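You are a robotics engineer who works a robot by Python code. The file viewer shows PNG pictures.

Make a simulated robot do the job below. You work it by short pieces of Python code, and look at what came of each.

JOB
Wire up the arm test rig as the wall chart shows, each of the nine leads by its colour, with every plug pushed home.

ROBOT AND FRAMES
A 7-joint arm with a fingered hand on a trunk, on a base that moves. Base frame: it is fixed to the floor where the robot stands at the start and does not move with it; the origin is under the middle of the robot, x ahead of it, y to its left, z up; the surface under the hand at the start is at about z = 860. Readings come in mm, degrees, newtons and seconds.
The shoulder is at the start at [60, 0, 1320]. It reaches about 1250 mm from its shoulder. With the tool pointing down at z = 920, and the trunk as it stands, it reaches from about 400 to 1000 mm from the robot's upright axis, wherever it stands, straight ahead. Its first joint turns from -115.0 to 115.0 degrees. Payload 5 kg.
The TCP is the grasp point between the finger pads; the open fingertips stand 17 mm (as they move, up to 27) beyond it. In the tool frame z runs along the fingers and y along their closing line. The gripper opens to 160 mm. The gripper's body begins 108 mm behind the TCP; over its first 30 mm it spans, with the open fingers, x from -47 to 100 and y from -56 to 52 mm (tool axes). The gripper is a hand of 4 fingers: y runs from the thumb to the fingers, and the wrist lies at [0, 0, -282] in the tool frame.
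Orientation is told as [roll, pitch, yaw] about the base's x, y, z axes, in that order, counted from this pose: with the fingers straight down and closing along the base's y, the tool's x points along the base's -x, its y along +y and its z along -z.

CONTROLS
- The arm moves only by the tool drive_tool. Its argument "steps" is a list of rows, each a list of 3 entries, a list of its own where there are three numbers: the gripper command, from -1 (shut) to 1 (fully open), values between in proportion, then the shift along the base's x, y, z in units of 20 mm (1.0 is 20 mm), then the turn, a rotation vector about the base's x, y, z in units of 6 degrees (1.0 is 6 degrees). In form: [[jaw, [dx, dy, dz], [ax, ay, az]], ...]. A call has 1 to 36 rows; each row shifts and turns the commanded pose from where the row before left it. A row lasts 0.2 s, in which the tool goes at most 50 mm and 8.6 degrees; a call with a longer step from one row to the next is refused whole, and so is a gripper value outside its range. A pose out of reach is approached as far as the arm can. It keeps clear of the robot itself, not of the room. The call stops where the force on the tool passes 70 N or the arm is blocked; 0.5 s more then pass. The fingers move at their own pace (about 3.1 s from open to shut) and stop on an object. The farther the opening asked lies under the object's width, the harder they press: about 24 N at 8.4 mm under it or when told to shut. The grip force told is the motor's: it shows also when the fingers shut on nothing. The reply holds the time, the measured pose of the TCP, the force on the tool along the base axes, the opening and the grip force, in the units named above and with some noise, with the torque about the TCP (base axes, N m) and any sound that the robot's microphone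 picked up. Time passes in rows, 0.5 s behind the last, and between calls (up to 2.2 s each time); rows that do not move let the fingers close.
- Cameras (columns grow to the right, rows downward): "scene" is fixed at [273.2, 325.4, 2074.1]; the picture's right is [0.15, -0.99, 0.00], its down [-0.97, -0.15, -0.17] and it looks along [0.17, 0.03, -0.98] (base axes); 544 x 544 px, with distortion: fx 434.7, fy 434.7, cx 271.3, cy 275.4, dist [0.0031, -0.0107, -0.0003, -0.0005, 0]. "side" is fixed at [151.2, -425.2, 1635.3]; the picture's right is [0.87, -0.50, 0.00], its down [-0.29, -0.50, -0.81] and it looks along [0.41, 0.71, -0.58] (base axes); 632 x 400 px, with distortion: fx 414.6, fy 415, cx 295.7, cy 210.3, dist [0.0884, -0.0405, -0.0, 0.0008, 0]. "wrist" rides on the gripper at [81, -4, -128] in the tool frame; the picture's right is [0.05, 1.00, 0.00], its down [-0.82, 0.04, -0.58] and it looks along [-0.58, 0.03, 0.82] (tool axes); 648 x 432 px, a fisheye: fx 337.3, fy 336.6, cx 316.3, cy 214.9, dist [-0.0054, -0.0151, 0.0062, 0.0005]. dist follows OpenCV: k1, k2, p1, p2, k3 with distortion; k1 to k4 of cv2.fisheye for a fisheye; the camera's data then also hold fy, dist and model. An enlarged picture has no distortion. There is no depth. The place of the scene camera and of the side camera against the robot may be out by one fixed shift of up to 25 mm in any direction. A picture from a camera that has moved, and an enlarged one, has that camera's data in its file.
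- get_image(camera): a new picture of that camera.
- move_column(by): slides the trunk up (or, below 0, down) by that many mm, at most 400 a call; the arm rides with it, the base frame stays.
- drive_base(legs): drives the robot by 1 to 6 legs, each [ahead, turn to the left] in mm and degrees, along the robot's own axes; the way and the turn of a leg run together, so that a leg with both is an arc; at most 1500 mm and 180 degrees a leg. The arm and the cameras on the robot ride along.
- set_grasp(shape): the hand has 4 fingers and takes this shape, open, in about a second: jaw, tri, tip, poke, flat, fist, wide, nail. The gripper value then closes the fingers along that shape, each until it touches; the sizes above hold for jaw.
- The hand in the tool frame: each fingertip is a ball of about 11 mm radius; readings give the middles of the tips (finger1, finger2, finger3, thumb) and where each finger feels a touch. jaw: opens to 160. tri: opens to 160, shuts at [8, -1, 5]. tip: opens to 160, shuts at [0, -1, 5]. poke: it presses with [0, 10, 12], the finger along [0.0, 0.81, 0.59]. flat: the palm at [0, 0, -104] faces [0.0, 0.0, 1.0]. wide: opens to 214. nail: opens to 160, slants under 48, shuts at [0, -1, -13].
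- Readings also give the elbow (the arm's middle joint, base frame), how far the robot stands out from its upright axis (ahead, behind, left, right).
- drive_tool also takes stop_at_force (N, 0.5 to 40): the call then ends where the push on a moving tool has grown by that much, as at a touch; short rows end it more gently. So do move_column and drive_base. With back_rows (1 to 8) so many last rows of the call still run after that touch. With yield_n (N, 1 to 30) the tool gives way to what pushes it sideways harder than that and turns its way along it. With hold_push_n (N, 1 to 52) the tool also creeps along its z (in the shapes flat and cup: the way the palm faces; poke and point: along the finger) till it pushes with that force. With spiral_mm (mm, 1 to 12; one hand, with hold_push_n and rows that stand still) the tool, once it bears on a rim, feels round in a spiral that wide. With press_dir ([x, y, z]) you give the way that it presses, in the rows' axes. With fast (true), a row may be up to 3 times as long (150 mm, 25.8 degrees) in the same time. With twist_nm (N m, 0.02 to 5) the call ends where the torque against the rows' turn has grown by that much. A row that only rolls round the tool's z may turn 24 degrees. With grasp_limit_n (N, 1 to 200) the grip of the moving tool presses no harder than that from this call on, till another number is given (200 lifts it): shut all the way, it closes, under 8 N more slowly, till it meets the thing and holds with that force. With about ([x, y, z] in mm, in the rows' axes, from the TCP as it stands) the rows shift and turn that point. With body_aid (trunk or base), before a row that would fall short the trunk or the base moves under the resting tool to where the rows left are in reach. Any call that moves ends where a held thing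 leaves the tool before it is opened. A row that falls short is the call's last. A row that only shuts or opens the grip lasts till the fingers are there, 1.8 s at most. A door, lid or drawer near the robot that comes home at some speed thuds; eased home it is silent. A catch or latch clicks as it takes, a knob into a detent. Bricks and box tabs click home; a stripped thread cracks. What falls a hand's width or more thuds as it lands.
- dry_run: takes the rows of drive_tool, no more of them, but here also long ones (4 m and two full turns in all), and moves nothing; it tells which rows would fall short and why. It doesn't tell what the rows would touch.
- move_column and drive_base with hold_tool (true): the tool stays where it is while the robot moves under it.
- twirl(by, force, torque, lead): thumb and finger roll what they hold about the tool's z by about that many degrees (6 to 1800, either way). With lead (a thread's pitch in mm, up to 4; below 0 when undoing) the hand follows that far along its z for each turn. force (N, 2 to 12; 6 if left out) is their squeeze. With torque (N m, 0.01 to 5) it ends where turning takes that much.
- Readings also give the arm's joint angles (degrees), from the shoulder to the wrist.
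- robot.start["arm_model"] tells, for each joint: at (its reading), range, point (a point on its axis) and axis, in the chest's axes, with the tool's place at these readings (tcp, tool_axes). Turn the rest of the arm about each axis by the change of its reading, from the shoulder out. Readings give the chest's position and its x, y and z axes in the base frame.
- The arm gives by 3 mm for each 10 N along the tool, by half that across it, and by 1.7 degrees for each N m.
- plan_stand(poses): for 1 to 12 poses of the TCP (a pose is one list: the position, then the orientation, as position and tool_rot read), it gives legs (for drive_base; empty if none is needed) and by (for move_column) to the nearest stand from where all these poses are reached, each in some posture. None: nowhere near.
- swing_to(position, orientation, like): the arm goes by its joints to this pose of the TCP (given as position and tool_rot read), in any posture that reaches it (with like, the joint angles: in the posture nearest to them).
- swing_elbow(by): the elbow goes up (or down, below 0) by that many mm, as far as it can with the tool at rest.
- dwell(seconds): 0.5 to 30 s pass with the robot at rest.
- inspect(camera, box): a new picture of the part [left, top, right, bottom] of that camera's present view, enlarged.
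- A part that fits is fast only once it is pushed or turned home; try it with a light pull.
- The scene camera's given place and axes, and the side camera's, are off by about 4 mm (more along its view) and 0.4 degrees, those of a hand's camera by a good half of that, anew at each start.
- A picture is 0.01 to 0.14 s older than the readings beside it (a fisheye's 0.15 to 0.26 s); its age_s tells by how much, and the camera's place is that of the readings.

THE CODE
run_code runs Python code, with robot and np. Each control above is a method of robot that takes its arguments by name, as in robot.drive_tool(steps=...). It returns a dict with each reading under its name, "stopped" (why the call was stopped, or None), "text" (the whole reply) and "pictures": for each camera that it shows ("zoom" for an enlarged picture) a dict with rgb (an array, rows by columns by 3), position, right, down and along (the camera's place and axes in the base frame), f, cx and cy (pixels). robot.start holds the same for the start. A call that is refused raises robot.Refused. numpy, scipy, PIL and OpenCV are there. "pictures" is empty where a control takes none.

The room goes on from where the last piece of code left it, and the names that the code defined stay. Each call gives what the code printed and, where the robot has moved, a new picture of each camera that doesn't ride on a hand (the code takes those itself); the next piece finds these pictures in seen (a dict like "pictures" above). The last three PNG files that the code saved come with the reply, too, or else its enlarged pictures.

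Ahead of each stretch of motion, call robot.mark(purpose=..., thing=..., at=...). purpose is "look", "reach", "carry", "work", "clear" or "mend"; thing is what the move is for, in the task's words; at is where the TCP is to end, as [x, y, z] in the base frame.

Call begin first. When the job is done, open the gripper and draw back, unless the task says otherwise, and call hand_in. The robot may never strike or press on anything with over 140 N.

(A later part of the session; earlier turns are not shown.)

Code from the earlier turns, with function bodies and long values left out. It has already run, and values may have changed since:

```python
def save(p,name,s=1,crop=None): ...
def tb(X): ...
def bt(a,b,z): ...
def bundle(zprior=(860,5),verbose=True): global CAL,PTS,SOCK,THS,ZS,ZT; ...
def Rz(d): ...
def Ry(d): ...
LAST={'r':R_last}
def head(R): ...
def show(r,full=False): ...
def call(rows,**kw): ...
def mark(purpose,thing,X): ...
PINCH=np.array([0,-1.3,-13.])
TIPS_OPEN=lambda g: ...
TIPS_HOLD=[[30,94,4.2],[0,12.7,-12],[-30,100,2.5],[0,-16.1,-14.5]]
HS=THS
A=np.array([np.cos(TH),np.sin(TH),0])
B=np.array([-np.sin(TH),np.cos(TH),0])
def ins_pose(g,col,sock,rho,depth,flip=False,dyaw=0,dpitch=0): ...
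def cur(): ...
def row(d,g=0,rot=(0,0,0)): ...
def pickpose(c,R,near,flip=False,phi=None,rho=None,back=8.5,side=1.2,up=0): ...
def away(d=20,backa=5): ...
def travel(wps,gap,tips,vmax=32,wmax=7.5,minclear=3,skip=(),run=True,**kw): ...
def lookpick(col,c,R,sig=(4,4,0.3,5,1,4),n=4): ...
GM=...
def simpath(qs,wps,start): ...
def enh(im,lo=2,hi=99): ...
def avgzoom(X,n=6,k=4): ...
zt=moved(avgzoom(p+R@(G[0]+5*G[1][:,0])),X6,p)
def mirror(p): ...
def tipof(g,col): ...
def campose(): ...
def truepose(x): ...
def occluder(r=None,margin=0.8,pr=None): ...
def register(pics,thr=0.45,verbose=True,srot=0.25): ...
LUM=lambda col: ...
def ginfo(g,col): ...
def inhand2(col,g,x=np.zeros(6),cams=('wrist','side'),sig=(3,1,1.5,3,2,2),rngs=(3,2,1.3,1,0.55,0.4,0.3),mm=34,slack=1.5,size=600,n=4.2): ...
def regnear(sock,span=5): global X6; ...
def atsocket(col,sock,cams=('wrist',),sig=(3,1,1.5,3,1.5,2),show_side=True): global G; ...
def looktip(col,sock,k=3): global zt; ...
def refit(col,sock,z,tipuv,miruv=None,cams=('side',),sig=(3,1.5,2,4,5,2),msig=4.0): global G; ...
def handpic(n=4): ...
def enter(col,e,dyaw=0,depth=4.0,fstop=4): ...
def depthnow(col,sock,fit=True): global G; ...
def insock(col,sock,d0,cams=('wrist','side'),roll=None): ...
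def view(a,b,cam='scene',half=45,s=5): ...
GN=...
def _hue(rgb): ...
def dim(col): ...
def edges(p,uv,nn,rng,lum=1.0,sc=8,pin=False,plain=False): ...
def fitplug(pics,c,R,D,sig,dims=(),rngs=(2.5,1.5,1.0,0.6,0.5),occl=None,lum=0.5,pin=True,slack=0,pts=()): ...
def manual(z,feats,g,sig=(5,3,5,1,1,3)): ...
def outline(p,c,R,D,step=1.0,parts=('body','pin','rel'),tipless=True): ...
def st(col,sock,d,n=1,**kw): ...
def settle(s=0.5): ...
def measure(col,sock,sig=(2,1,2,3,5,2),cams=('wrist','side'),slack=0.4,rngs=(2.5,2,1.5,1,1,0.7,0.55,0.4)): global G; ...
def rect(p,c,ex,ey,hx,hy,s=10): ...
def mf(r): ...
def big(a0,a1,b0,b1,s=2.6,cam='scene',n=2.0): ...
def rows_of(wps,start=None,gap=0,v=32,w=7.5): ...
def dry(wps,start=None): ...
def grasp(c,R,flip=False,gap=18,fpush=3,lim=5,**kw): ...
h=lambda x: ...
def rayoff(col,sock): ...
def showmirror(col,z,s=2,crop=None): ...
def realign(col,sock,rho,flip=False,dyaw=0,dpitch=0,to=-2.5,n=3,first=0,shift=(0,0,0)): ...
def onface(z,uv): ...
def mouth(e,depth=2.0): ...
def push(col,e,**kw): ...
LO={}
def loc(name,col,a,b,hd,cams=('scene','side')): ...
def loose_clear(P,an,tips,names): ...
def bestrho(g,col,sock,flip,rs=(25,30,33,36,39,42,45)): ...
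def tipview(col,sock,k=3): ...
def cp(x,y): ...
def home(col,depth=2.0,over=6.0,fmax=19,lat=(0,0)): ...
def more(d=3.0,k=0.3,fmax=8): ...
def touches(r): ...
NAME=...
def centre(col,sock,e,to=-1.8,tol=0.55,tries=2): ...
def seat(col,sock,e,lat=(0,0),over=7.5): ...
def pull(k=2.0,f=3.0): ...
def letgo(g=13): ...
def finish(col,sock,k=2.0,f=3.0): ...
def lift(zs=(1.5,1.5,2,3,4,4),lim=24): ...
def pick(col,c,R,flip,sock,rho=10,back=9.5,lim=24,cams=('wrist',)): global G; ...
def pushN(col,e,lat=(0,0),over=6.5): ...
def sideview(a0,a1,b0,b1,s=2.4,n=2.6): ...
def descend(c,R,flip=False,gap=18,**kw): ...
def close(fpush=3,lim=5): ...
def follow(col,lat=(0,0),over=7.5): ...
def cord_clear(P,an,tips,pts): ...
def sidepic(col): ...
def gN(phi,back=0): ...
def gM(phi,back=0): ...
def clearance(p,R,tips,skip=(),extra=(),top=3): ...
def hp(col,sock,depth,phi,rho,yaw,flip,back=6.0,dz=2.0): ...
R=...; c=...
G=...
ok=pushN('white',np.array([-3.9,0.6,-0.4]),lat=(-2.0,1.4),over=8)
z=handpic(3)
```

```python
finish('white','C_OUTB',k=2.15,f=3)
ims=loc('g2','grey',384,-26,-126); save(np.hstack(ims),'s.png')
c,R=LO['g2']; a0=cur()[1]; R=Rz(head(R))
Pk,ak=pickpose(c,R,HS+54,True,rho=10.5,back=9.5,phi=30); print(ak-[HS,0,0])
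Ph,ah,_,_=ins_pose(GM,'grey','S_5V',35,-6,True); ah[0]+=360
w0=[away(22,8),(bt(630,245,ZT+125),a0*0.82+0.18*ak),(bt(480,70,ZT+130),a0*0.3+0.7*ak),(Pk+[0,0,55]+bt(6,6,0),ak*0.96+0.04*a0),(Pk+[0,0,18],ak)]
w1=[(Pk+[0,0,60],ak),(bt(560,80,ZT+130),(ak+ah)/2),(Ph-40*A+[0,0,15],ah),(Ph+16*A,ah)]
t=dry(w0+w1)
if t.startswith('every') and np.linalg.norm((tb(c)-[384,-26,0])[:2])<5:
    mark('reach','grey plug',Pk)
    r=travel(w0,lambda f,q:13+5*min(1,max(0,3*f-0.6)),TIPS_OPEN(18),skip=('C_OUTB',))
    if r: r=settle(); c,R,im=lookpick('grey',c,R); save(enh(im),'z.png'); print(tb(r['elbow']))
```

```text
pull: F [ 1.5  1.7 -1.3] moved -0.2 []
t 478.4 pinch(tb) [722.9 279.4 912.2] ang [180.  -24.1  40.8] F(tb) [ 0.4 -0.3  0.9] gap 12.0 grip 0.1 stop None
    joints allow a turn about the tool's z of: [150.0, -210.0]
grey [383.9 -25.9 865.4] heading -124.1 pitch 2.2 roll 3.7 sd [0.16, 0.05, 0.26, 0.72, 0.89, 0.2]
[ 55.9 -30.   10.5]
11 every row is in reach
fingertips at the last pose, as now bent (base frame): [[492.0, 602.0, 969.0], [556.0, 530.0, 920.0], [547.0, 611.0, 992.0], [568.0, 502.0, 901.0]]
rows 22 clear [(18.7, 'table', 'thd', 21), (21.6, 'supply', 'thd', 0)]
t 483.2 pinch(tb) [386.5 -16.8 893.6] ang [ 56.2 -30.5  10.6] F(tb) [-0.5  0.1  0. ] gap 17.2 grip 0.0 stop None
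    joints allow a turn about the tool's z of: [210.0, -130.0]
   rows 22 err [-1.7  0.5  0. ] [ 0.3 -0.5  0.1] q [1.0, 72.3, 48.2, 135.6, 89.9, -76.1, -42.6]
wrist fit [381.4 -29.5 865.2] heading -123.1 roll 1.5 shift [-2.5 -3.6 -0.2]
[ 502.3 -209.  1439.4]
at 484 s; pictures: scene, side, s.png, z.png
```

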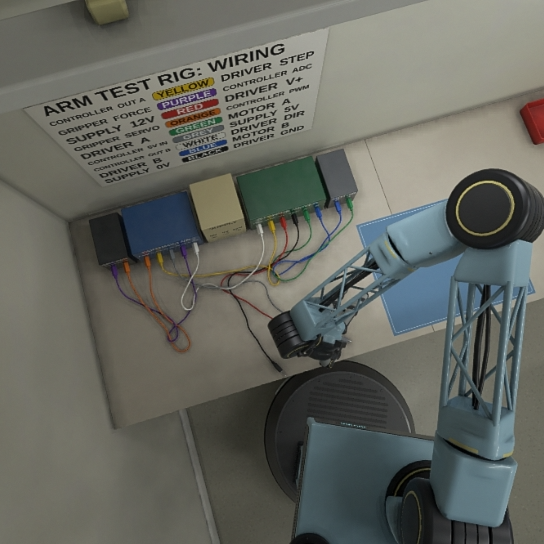

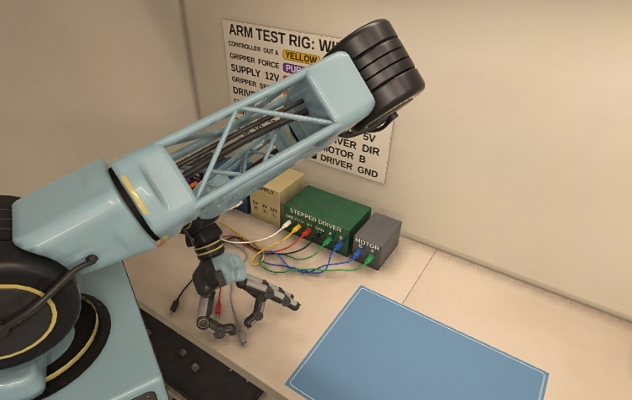

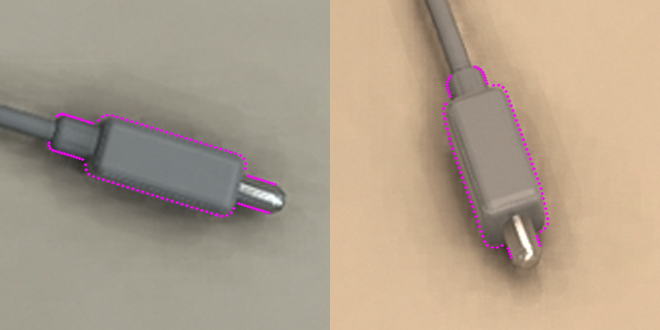

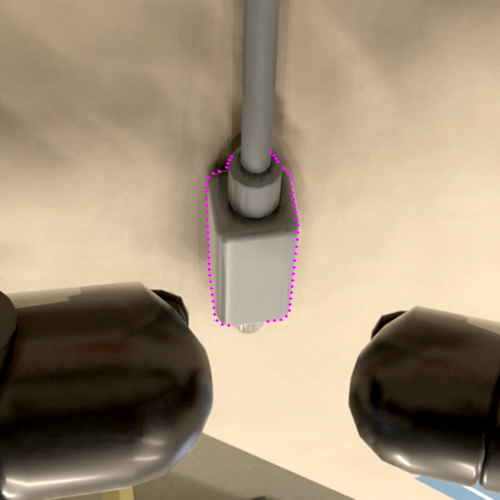

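```python
def pick(col,c,R,flip,sock,rho=10,back=9.5,lim=24,cams=('wrist',),phi=28):
    global G
    r=grasp(c,R,flip,rho=rho,back=back,phi=phi)
    if not r: return False
    mark('carry','%s plug to %s'%(col,NAME[sock]),SOCK[sock]-40*A); r=lift(lim=lim)
    G,ims,_=inhand2(col,GM if flip else GN,cams=cams,sig=(2,1,1.2,3,4,2),size=420); save(np.hstack([enh(i) for i in ims]),'s.png')
    print('elbow',tb(r['elbow']))
    return r['finger_gap']>1.5 and sum(t is not None for t in touches(r))>=2
ok=pick('grey',c,R,True,'S_5V',rho=10.5,back=11,phi=29,cams=('wrist','side')); print(ok)
if ok:
    Gx=(np.array([-3.8,-0.7,4.0]),GM[1]@Ry(0)); G=Gx
    Ph,ah,_,_=ins_pose(Gx,'grey','S_5V',35,-8,True); ah[0]+=360; P0,a0=cur(); print(ah-[HS,0,0]); Ph=Ph+bt(-1,-0.5,1.0)
    w1=[(P0+[0,0,35]+bt(6,0,0),a0+[4,0,2]),(bt(510,35,ZT+130),np.array([HS+105,-28,18])),(bt(630,175,ZT+115),np.array([HS+160,-27,31])),(Ph-22*A+[0,0,7]-3*B,ah-[2,0,0]),(Ph,ah)]
    r=travel(w1,0,TIPS_HOLD,vmax=30,wmax=7,grasp_limit_n=24)
    if r: r=settle(); show(r); tipview('grey','S_5V'); print(tb(r['elbow']))
```

```text
t 485.4 pinch(tb) [388.4 -19.4 877. ] ang [ 56.4 -28.7  10.6] F(tb) [ 0.2 -0.8  1.7] gap 17.8 grip 0.1 stop stopped in row 6: the force on the tool changed by as much as was asked; the commanded pose now lies on the row's line, as far along as the tool got
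    touch: [-, -, -, [8.7, -23.3, -3.3]]
    joints allow a turn about the tool's z of: [210.0, -130.0]
    stopped in row 6: the force on the tool changed by as much as was asked; the commanded pose now lies on the row's line, as far along as the tool got
t 487.3 pinch(tb) [389.4 -20.5 876.8] ang [ 56.3 -28.6  10.6] F(tb) [ 0.3 -0.5  3. ] gap 6.4 grip 5.0 stop None
    mean force: [-0.5, -0.45, 4.2]
    touch: [[35.2, 101.7, 9.2], [2.1, 4.5, -6.7], -, [6.6, -7.5, -4.9]]
    joints allow a turn about the tool's z of: [210.0, -130.0]
[[30.1, 102.4, 0.6], [0.7, 13.2, -12.3], [-30.3, 102.5, 0.4], [0.4, -16.9, -14.1]]
t 488.8 pinch(tb) [389.6 -20.6 892.5] ang [ 56.3 -28.6  10.6] F(tb) [-0.1  0.2  0. ] gap 3.4 grip 10.7 stop None
    touch: [-, [1.0, 4.8, -3.7], -, [1.4, -8.7, -2.7]]
    joints allow a turn about the tool's z of: [210.0, -120.0]
[[29.3, 93.7, 5.0], [-0.3, 11.5, -12.5], [-30.5, 94.0, 4.7], [-0.1, -16.3, -14.2]]
in hand: centre [-3.0, -1.1, 1.8] tip [-25.2, -2.1, 10.8] phi 22.0 delta -2.4 sd [0.78, 0.11, 0.58, 0.88, 1.2, 0.36] off [0.3 0.1 0.1]
elbow [ 496.9 -217.1 1439.6]
True
[180. -26.  35.]
rows 22 clear [(9.1, 'ctrl', 'f3d', 21), (15.1, 'ctrl', 'f3d', 20)]
t 493.7 pinch(tb) [705.7 225.3 910.9] ang [180.5 -26.3  34.6] F(tb) [0.3 0.1 0.1] gap 2.5 grip 11.1 stop None
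    touch: [-, [1.7, 5.3, -3.2], -, [1.3, -6.7, -1.7]]
    joints allow a turn about the tool's z of: [150.0, -210.0]
   rows 22 err [-0.7  1.1 -1.5] [ 0.5 -0.3 -0.4] q [0.7, 70.9, 44.9, 115.9, 10.7, -21.6, -108.9]
t 494.3 pinch(tb) [705.8 225.2 910.9] ang [180.4 -26.3  34.6] F(tb) [-0.5  0.   0.2] gap 2.7 grip 11.3 stop None
    mean force: [-0.51, 0.17, 0.02]
    touch: [-, [2.0, 4.7, -2.0], -, [0.8, -7.0, -2.0]]
true-minus-cam(tb) [0.68, 1.42, -0.92] [0.0, 0.01, 0.01] sd [0.36, 0.28, 0.25] S_5V:0.58/0.1 S_0V:0.70/0.1 S_12V:0.70/0.0
predicted tip (2x) [643.5 819.9] mirror [ 623.2 1034.6] socket [615.8 963.5]
tip-socket (a,b,z) [-8.81, 1.54, -0.9] yaw 0.3 pitch 0.2
crop origin 350 650 (shown 2x more)
[ 499.2 -206.1 1456. ]
at 494 s; pictures: scene, side, s.png, z.png
```

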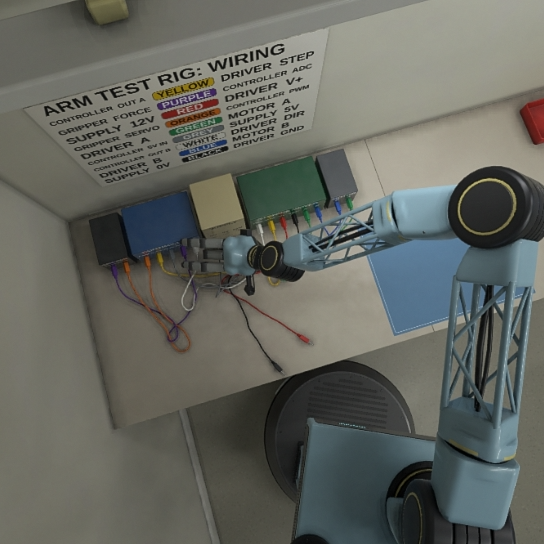

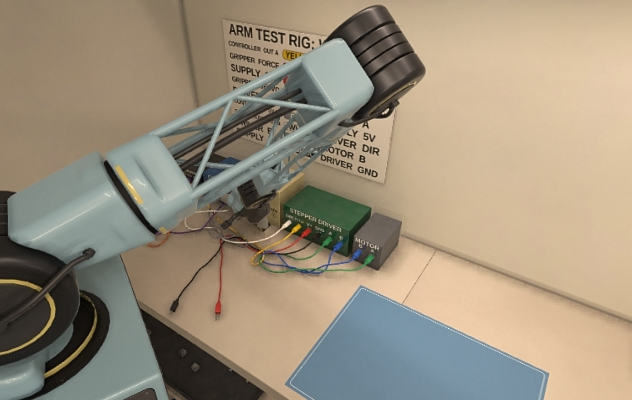

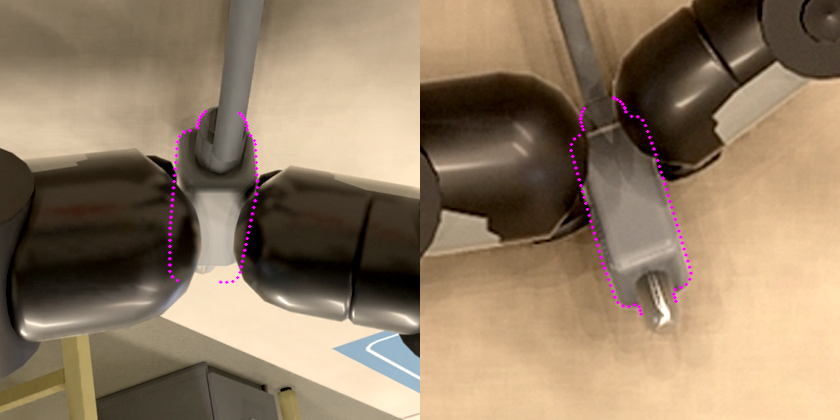

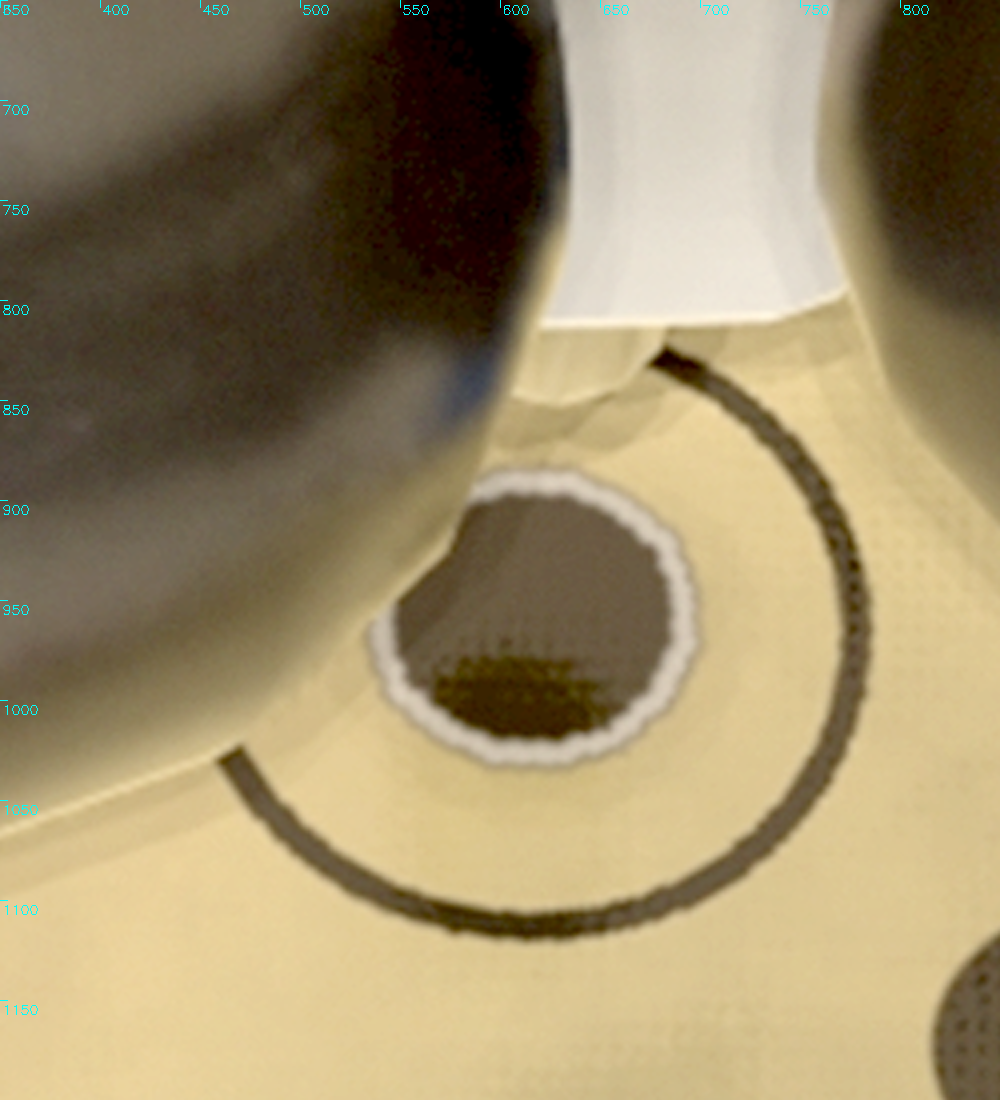

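```python
import inspect as _i
print(cur())
```

```text
(array([542.1, 505. , 910.9]), array([205.7, -26.3,  34.6]))
at 494 s; pictures: none, as the robot has not moved
```

```python
e=refit('grey','S_5V',zt,cp(558,289),cp(515,768),cams=(),sig=(3,1.5,3,4,6,3),msig=2.0)
P1,an1,R1,p1=ins_pose(G,'grey','S_5V',35,-3.5,True); print(an1-[HS,0,0], tb(P1))
Ph,ah,Rh_,ph=ins_pose(G,'grey','S_5V',35,10,True); print(clearance(ph,Rh_,LAST['r']['fingertips'],skip=('S_5V',)))
```

```text
centre [-2.3, -0.5, 4.3] tip [-24.0, -1.5, 14.4] phi 25.0 delta -2.6 [0.24, 0.04, 0.16, 1.06, 0.27, 0.14] [0. 0. 0.]
tip-socket (a,b,z) [-10.06, 1.14, -1.82] yaw -2.4 pitch -0.4
[-176.8  -26.8   35. ] [713.5 223.4 911.9]
[(0.9, 'ctrl', 'f3d'), (6.0, 'supply', 'f3m'), (24.2, 'table', 'thm')]
at 494 s; pictures: z.png
```

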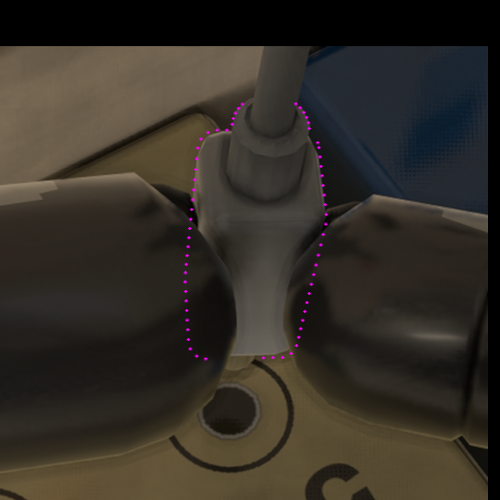

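```python
for rho in (33,35,37,39):
    for dy in (-2.4,-1.2,0):
        for dp in (-0.4,-1.5):
            Ph,ah,Rh_,ph=ins_pose(G,'grey','S_5V',rho,10,True,dy,dp); print(rho,dy,dp,np.round(ah-[HS,0,0],1),clearance(ph,Rh_,LAST['r']['fingertips'],skip=('S_5V',)))
```

```text
33 -2.4 -0.4 [-179.6  -26.2   33. ] [(-1.7, 'ctrl', 'f3d'), (6.6, 'supply', 'f3m'), (24.9, 'C_ADC', 'f1d')]
33 -2.4 -1.5 [-180.3  -24.9   33. ] [(-1.7, 'ctrl', 'f3d'), (5.6, 'supply', 'f3m'), (25.5, 'C_ADC', 'f1d')]
33 -1.2 -0.4 [-178.4  -26.2   33. ] [(-1.7, 'ctrl', 'f3d'), (6.8, 'supply', 'f3m'), (25.8, 'C_ADC', 'f1d')]
33 -1.2 -1.5 [-179.1  -24.9   33. ] [(-1.7, 'ctrl', 'f3d'), (5.8, 'supply', 'f3m'), (26.4, 'C_ADC', 'f1d')]
33 0 -0.4 [-177.2  -26.2   33. ] [(-1.7, 'ctrl', 'f3d'), (7.0, 'supply', 'f3m'), (25.5, 'D_DIR', 'thp')]
33 0 -1.5 [-177.9  -24.9   33. ] [(-1.7, 'ctrl', 'f3d'), (5.9, 'supply', 'f3m'), (25.7, 'D_DIR', 'thp')]
35 -2.4 -0.4 [-179.5  -26.3   35. ] [(0.8, 'ctrl', 'f3d'), (5.1, 'supply', 'f3m'), (24.5, 'table', 'thm')]
35 -2.4 -1.5 [-180.3  -24.9   35. ] [(0.8, 'ctrl', 'f3d'), (4.1, 'supply', 'f3m'), (25.2, 'table', 'thm')]
35 -1.2 -0.4 [-178.3  -26.3   35. ] [(0.8, 'ctrl', 'f3d'), (5.3, 'supply', 'f3m'), (24.5, 'table', 'thm')]
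35 -1.2 -1.5 [-179.1  -24.9   35. ] [(0.8, 'ctrl', 'f3d'), (4.3, 'supply', 'f3m'), (25.2, 'table', 'thm')]
35 0 -0.4 [-177.1  -26.3   35. ] [(0.8, 'ctrl', 'f3d'), (5.5, 'supply', 'f3m'), (24.5, 'table', 'thm')]
35 0 -1.5 [-177.9  -24.9   35. ] [(0.8, 'ctrl', 'f3d'), (4.5, 'supply', 'f3m'), (24.9, 'D_DIR', 'thp')]
37 -2.4 -0.4 [-179.5  -26.4   37. ] [(3.3, 'ctrl', 'f3d'), (3.7, 'supply', 'f3m'), (23.0, 'table', 'thm')]
37 -2.4 -1.5 [-180.3  -25.    37. ] [(2.6, 'supply', 'f3m'), (3.3, 'ctrl', 'f3d'), (23.7, 'table', 'thm')]
37 -1.2 -0.4 [-178.3  -26.4   37. ] [(3.3, 'ctrl', 'f3d'), (3.9, 'supply', 'f3m'), (23.0, 'table', 'thm')]
37 -1.2 -1.5 [-179.1  -25.    37. ] [(2.9, 'supply', 'f3m'), (3.3, 'ctrl', 'f3d'), (23.7, 'table', 'thm')]
37 0 -0.4 [-177.1  -26.4   37. ] [(3.3, 'ctrl', 'f3d'), (4.1, 'supply', 'f3m'), (23.0, 'table', 'thm')]
37 0 -1.5 [-177.9  -25.    37. ] [(3.1, 'supply', 'f3m'), (3.3, 'ctrl', 'f3d'), (23.7, 'table', 'thm')]
39 -2.4 -0.4 [-179.4  -26.5   39. ] [(2.3, 'supply', 'f3m'), (5.7, 'ctrl', 'f3d'), (21.4, 'table', 'thm')]
39 -2.4 -1.5 [-180.3  -25.1   39. ] [(1.2, 'supply', 'f3m'), (5.7, 'ctrl', 'f3d'), (22.2, 'table', 'thm')]
39 -1.2 -0.4 [-178.2  -26.5   39. ] [(2.5, 'supply', 'f3m'), (5.7, 'ctrl', 'f3d'), (21.4, 'table', 'thm')]
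39 -1.2 -1.5 [-179.1  -25.1   39. ] [(1.4, 'supply', 'f3m'), (5.7, 'ctrl', 'f3d'), (22.2, 'table', 'thm')]
39 0 -0.4 [-177.   -26.5   39. ] [(2.8, 'supply', 'f3m'), (5.7, 'ctrl', 'f3d'), (21.4, 'table', 'thm')]
39 0 -1.5 [-177.9  -25.1   39. ] [(1.6, 'supply', 'f3m'), (5.7, 'ctrl', 'f3d'), (22.2, 'table', 'thm')]
at 494 s; pictures: none, as the robot has not moved
```

```python
mark('work','grey plug into S_5V',ins_pose(G,'grey','S_5V',37,10,True)[0])
r=realign('grey','S_5V',37,True,dyaw=-0.6,to=-4.0)
tipview('grey','S_5V')
```

```text
home clearance [(3.3, 'ctrl', 'f3d'), (4.4, 'supply', 'f3m'), (22.7, 'table', 'thm')] [-177.4  -26.9   37. ]
turn [2.4 0.6 1.8] shift [ 6.1 -2.1  1.6]
t 495.3 pinch(tb) [711.6 221.7 911.7] ang [182.7 -26.9  37.5] F(tb) [0.1 0.3 0.6] gap 2.7 grip 10.8 stop None
    mean force: [-0.12, 0.65, -0.14]
    touch: [-, [2.2, 5.0, -3.0], -, [0.8, -6.8, -2.0]]
    joints allow a turn about the tool's z of: [150.0, -210.0]
true-minus-cam(tb) [0.11, -0.41, -0.96] [-0.08, 0.01, 0.03] sd [0.69, 0.39, 0.38] S_0V:0.56/0.4 S_12V:0.68/0.3
predicted tip (2x) [628.7 831.6] mirror [608.6 970.4] socket [640.9 883.2]
tip-socket (a,b,z) [-4.11, -1.5, 0.26] yaw -0.6 pitch -0.2
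crop origin 400 600 (shown 2x more)
at 495 s; pictures: scene, side, z.png
```

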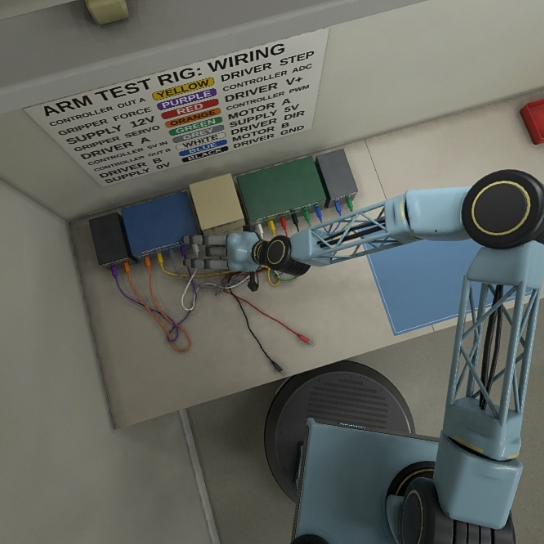

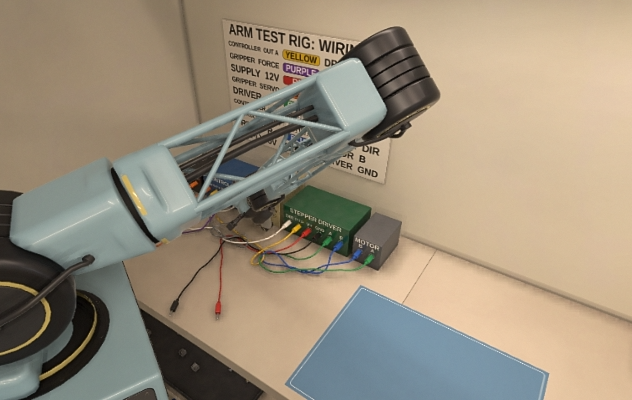

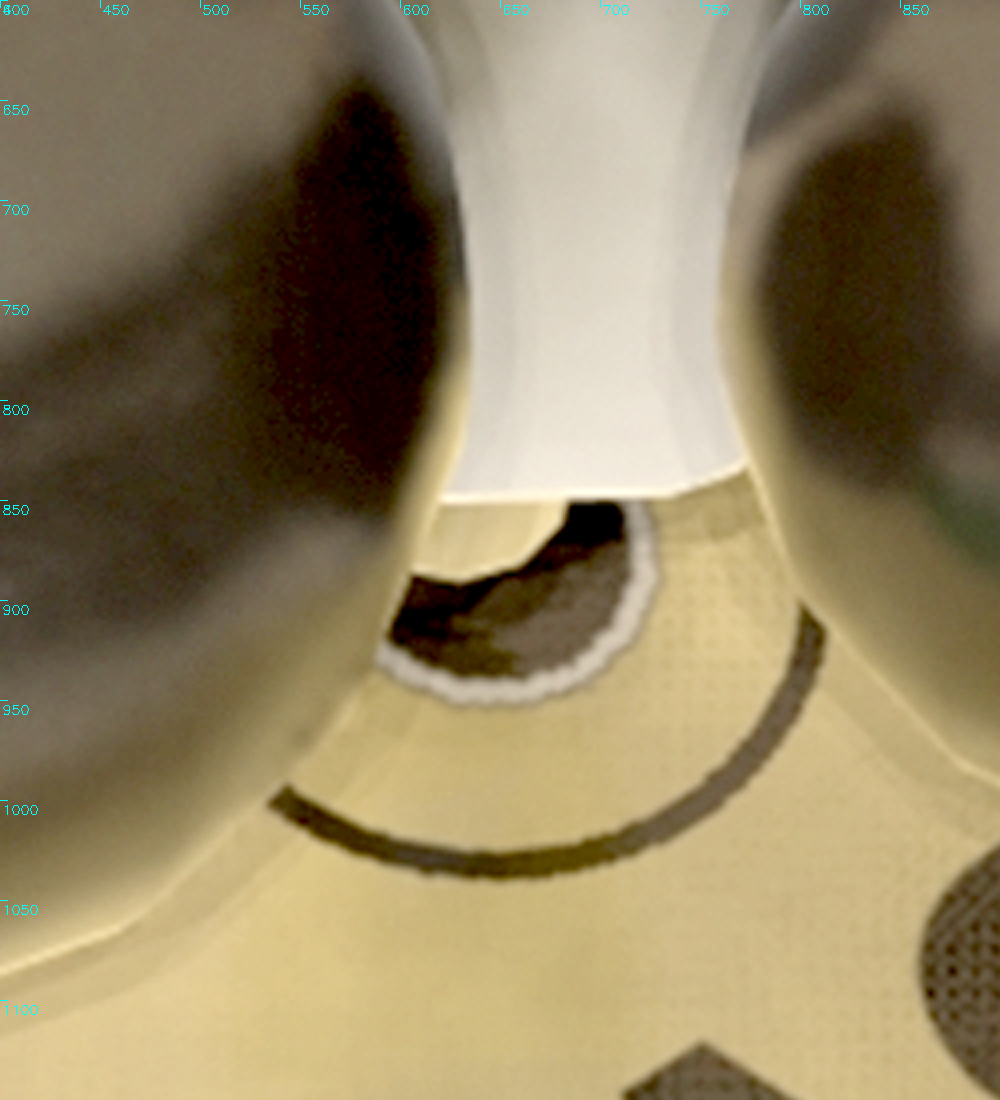

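```python
e=np.array([-4.1,-1.8,0.1])
ok=pushN('grey',e,lat=(-0.8,0.5),over=7.5)
```

```text
t 497.3 pinch(tb) [718.3 224.5 912.5] ang [182.5 -26.7  37.4] F(tb) [-2.2  0.3 -1.5] gap 2.3 grip 23.9 stop None
    mean force: [-1.41, -1.17, -1.25]
    touch: [-, [2.7, 4.8, -2.0], -, [1.6, -6.6, -2.0]]
    joints allow a turn about the tool's z of: [150.0, -210.0]
   mean F(tb) [-1.8 -0.5 -1.2]
   followed the side load; F [-3.8  0.3 -0.4]
   resistance at the mouth
at 498 s; pictures: scene, side
```

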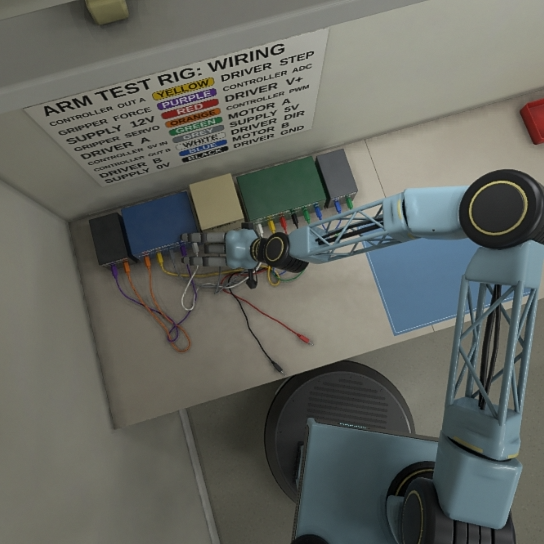

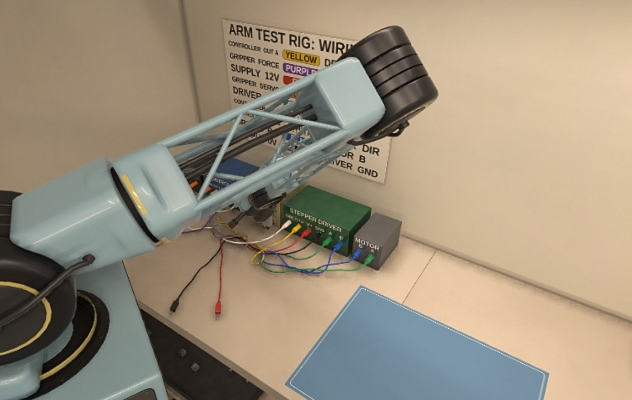

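```python
show(LAST['r'])
tipview('grey','S_5V')
```

```text
t 498.4 pinch(tb) [718.7 223.  913.2] ang [182.5 -26.7  37.4] F(tb) [-4.3  0.9 -0.2] gap 1.9 grip 23.4 stop None
    mean force: [-3.62, -1.33, -0.42]
    touch: [-, [1.0, 4.7, -2.1], -, [1.3, -7.1, -1.4]]
    joints allow a turn about the tool's z of: [150.0, -210.0]
true-minus-cam(tb) [-0.35, 0.78, -0.43] [0.05, 0.0, -0.02] sd [0.74, 0.43, 0.4] S_0V:0.54/0.2 S_12V:0.47/0.2
predicted tip (2x) [628.8 831.7] mirror [629.8 824.6] socket [618.9 830.9]
tip-socket (a,b,z) [3.08, 0.44, 0.13] yaw -0.5 pitch -0.3
crop origin 350 550 (shown 2x more)
at 498 s; pictures: z.png
```

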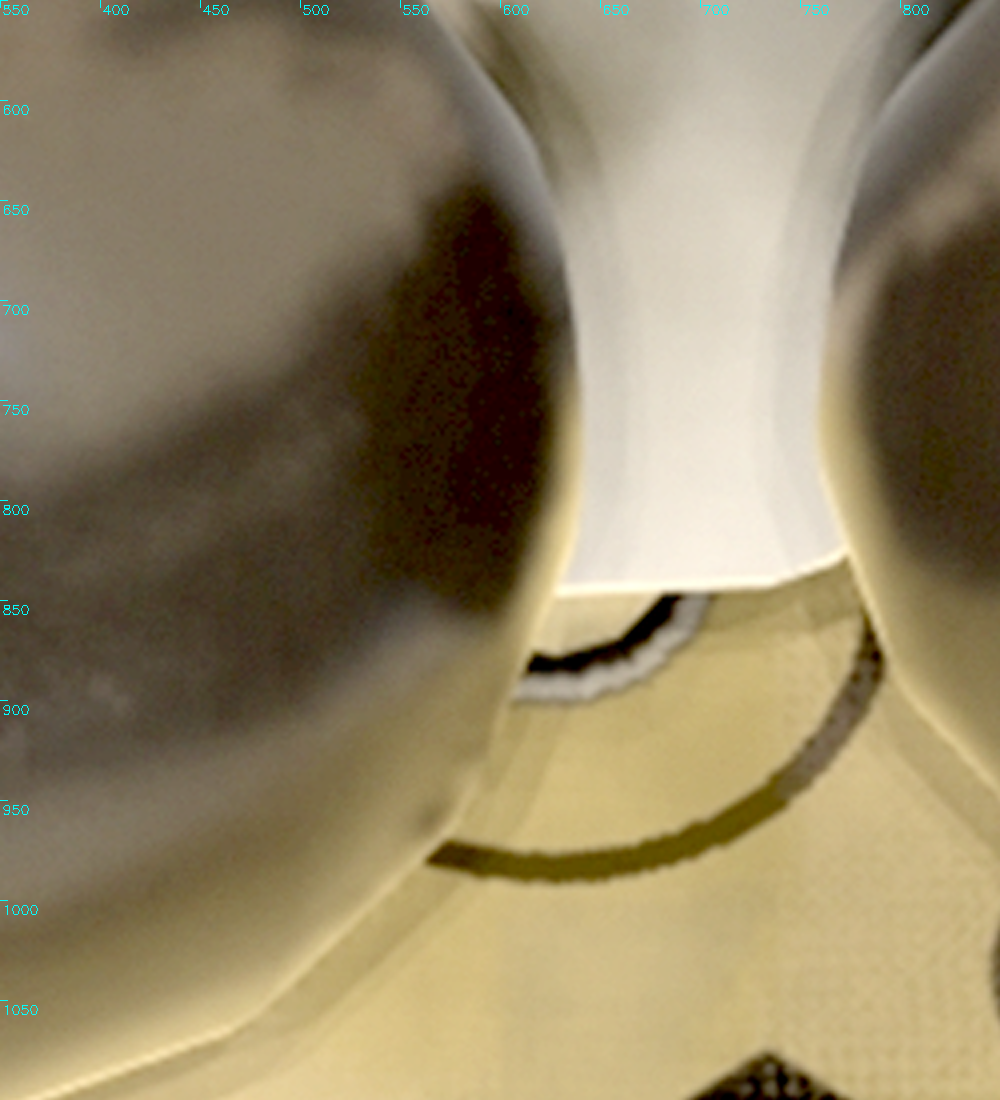

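```python
r=call([row((0.8,0,0.25)),row((0.8,0,0.15)),row((0.9,0,0))]+[row((0,0,0))]*3,stop_at_force=6); show(r); print(mf(r))
tipview('grey','S_5V')
```

```text
t 499.8 pinch(tb) [720.3 222.5 912.4] ang [182.6 -26.7  37.4] F(tb) [-4.9  0.8  0.3] gap 1.9 grip 24.2 stop None
    mean force: [-4.81, -2.26, -0.19]
    touch: [-, [0.1, 5.1, -2.0], -, [1.2, -7.0, -2.1]]
    joints allow a turn about the tool's z of: [150.0, -210.0]
[-5.3  0.  -0.2]
true-minus-cam(tb) [-0.17, 0.55, -0.21] [0.0, 0.0, 0.0] sd [1.58, 1.08, 0.8] S_0V:0.51/0.0
predicted tip (2x) [628.8 831.7] mirror [632.4 806.9] socket [619.7 818.2]
tip-socket (a,b,z) [3.88, 0.34, 0.3] yaw -0.5 pitch -0.2
crop origin 350 500 (shown 2x more)
at 500 s; pictures: scene, side, z.png
```

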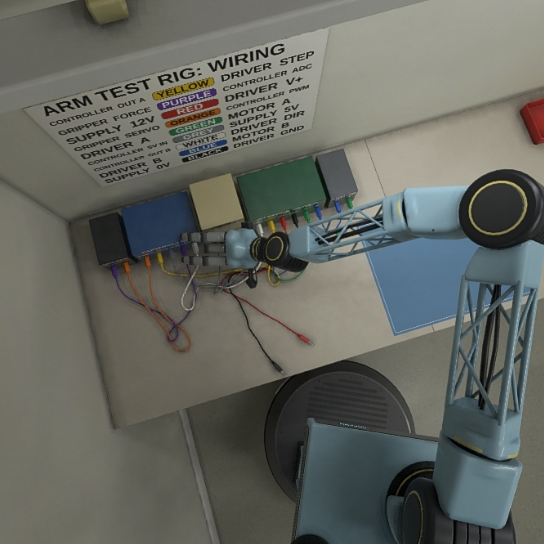

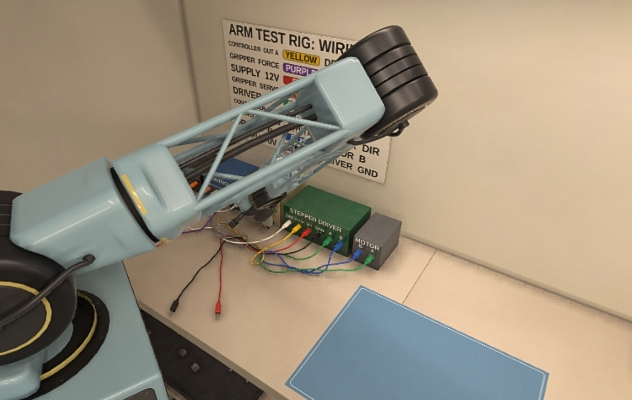

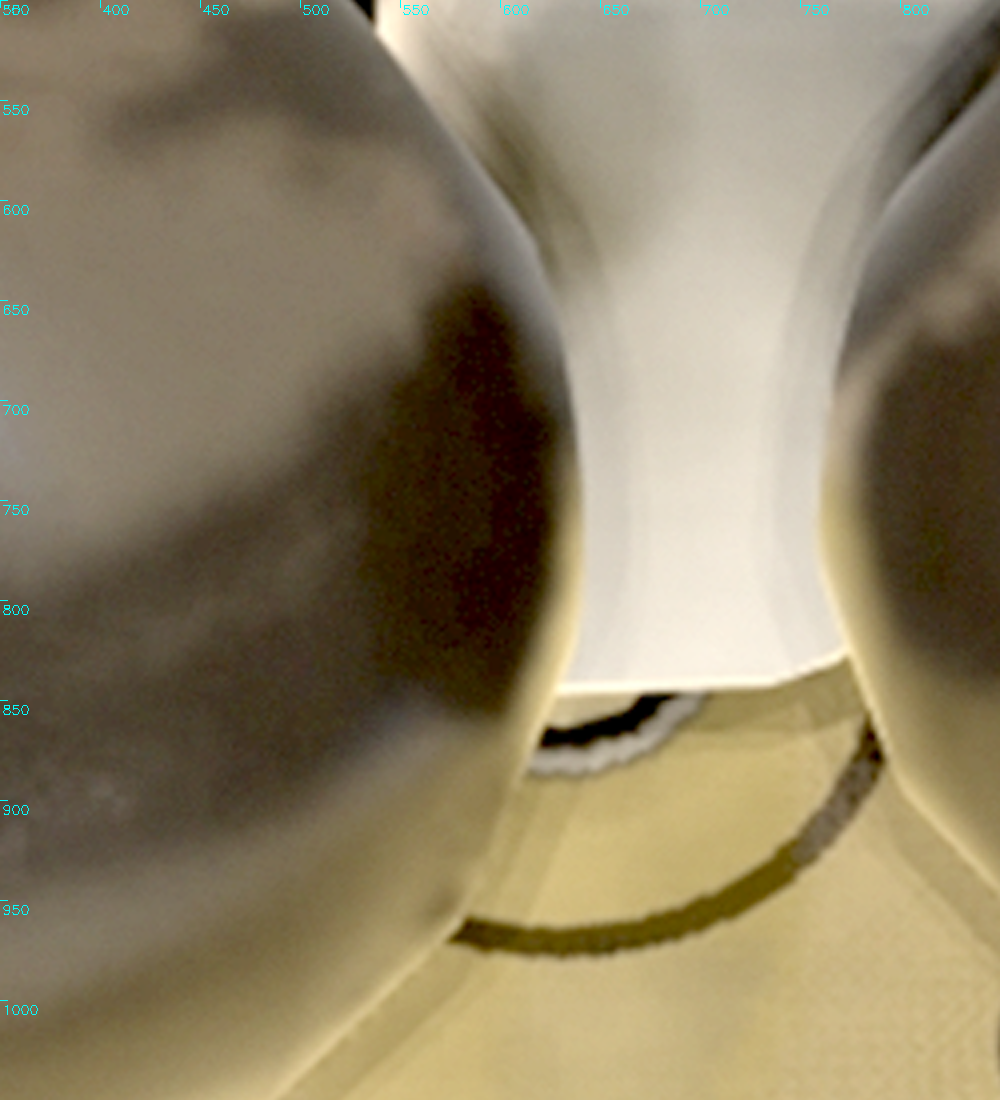

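```python
r=call([row((2.7,0,0))]*4+[row((0,0,0))]*2,stop_at_force=14); show(r); print(mf(r))
```

```text
t 501.2 pinch(tb) [727.9 222.9 914.2] ang [182.6 -26.7  37.4] F(tb) [-13.3  -3.5   1.7] gap 2.7 grip 24.2 stop None
    mean force: [-10.49, -8.35, 1.44]
    touch: [-, [1.1, 5.5, -1.7], -, [1.6, -6.8, -1.8]]
    joints allow a turn about the tool's z of: [150.0, -210.0]
    heard: snap
[-13.1  -3.1   1.4]
at 501 s; pictures: scene, side
```

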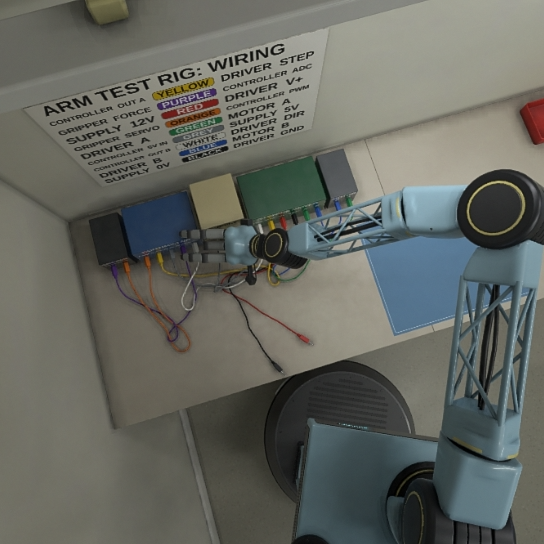

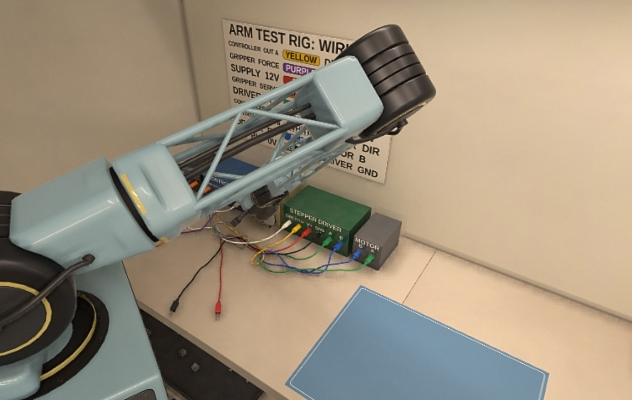

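```python
finish('grey','S_5V',k=2.15)
```

```text
pull: F [3.4 0.4 2.1] moved -0.5 []
t 504.3 pinch(tb) [727.4 223.4 912. ] ang [182.6 -26.9  37.5] F(tb) [-0.   0.4 -0.9] gap 12.5 grip 0.0 stop None
    joints allow a turn about the tool's z of: [150.0, -210.0]
at 504 s; pictures: scene, side
```

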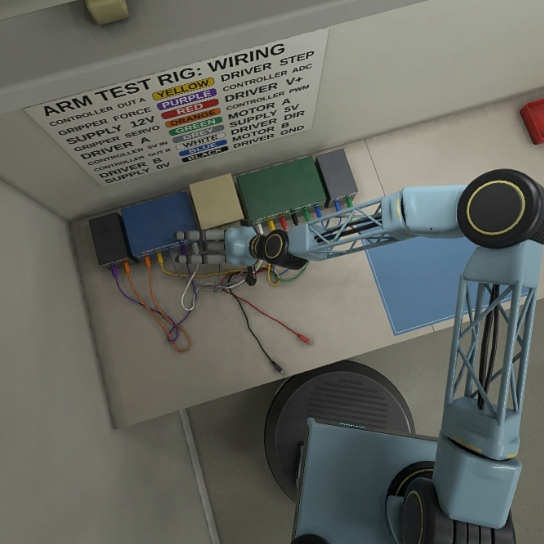

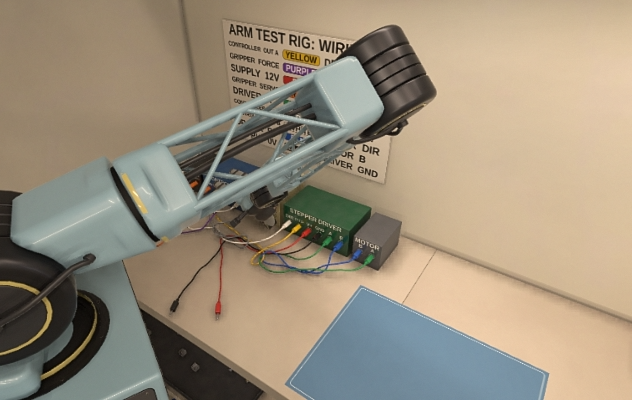

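```python
ims=loc('red2','red',414,76,-140)+loc('black2','black',363,167,-157)
save(np.hstack([enh(i) for i in ims]),'z.png')
save(big(320,780,-50,400,s=2.0),'s.png')
print(PINCH, TIPS_HOLD, TIPS_OPEN(13))
```

```text
red [414.2  75.8 865.3] heading -140.1 pitch 1.2 roll 2.5 sd [0.14, 0.04, 0.21, 0.86, 0.77, 0.17]
black [362.  167.  865.1] heading -152.9 pitch 1.4 roll -4.8 sd [0.13, 0.05, 0.16, 0.81, 0.57, 0.18]
[  0.   -1.3 -13. ] [[30, 94, 4.2], [0, 12.7, -12], [-30, 100, 2.5], [0, -16.1, -14.5]] [[30, 124, -14], [0, 16.5, -12], [-30, 124, -14], [0, -19.0, -14]]
at 504 s; pictures: z.png, s.png
```

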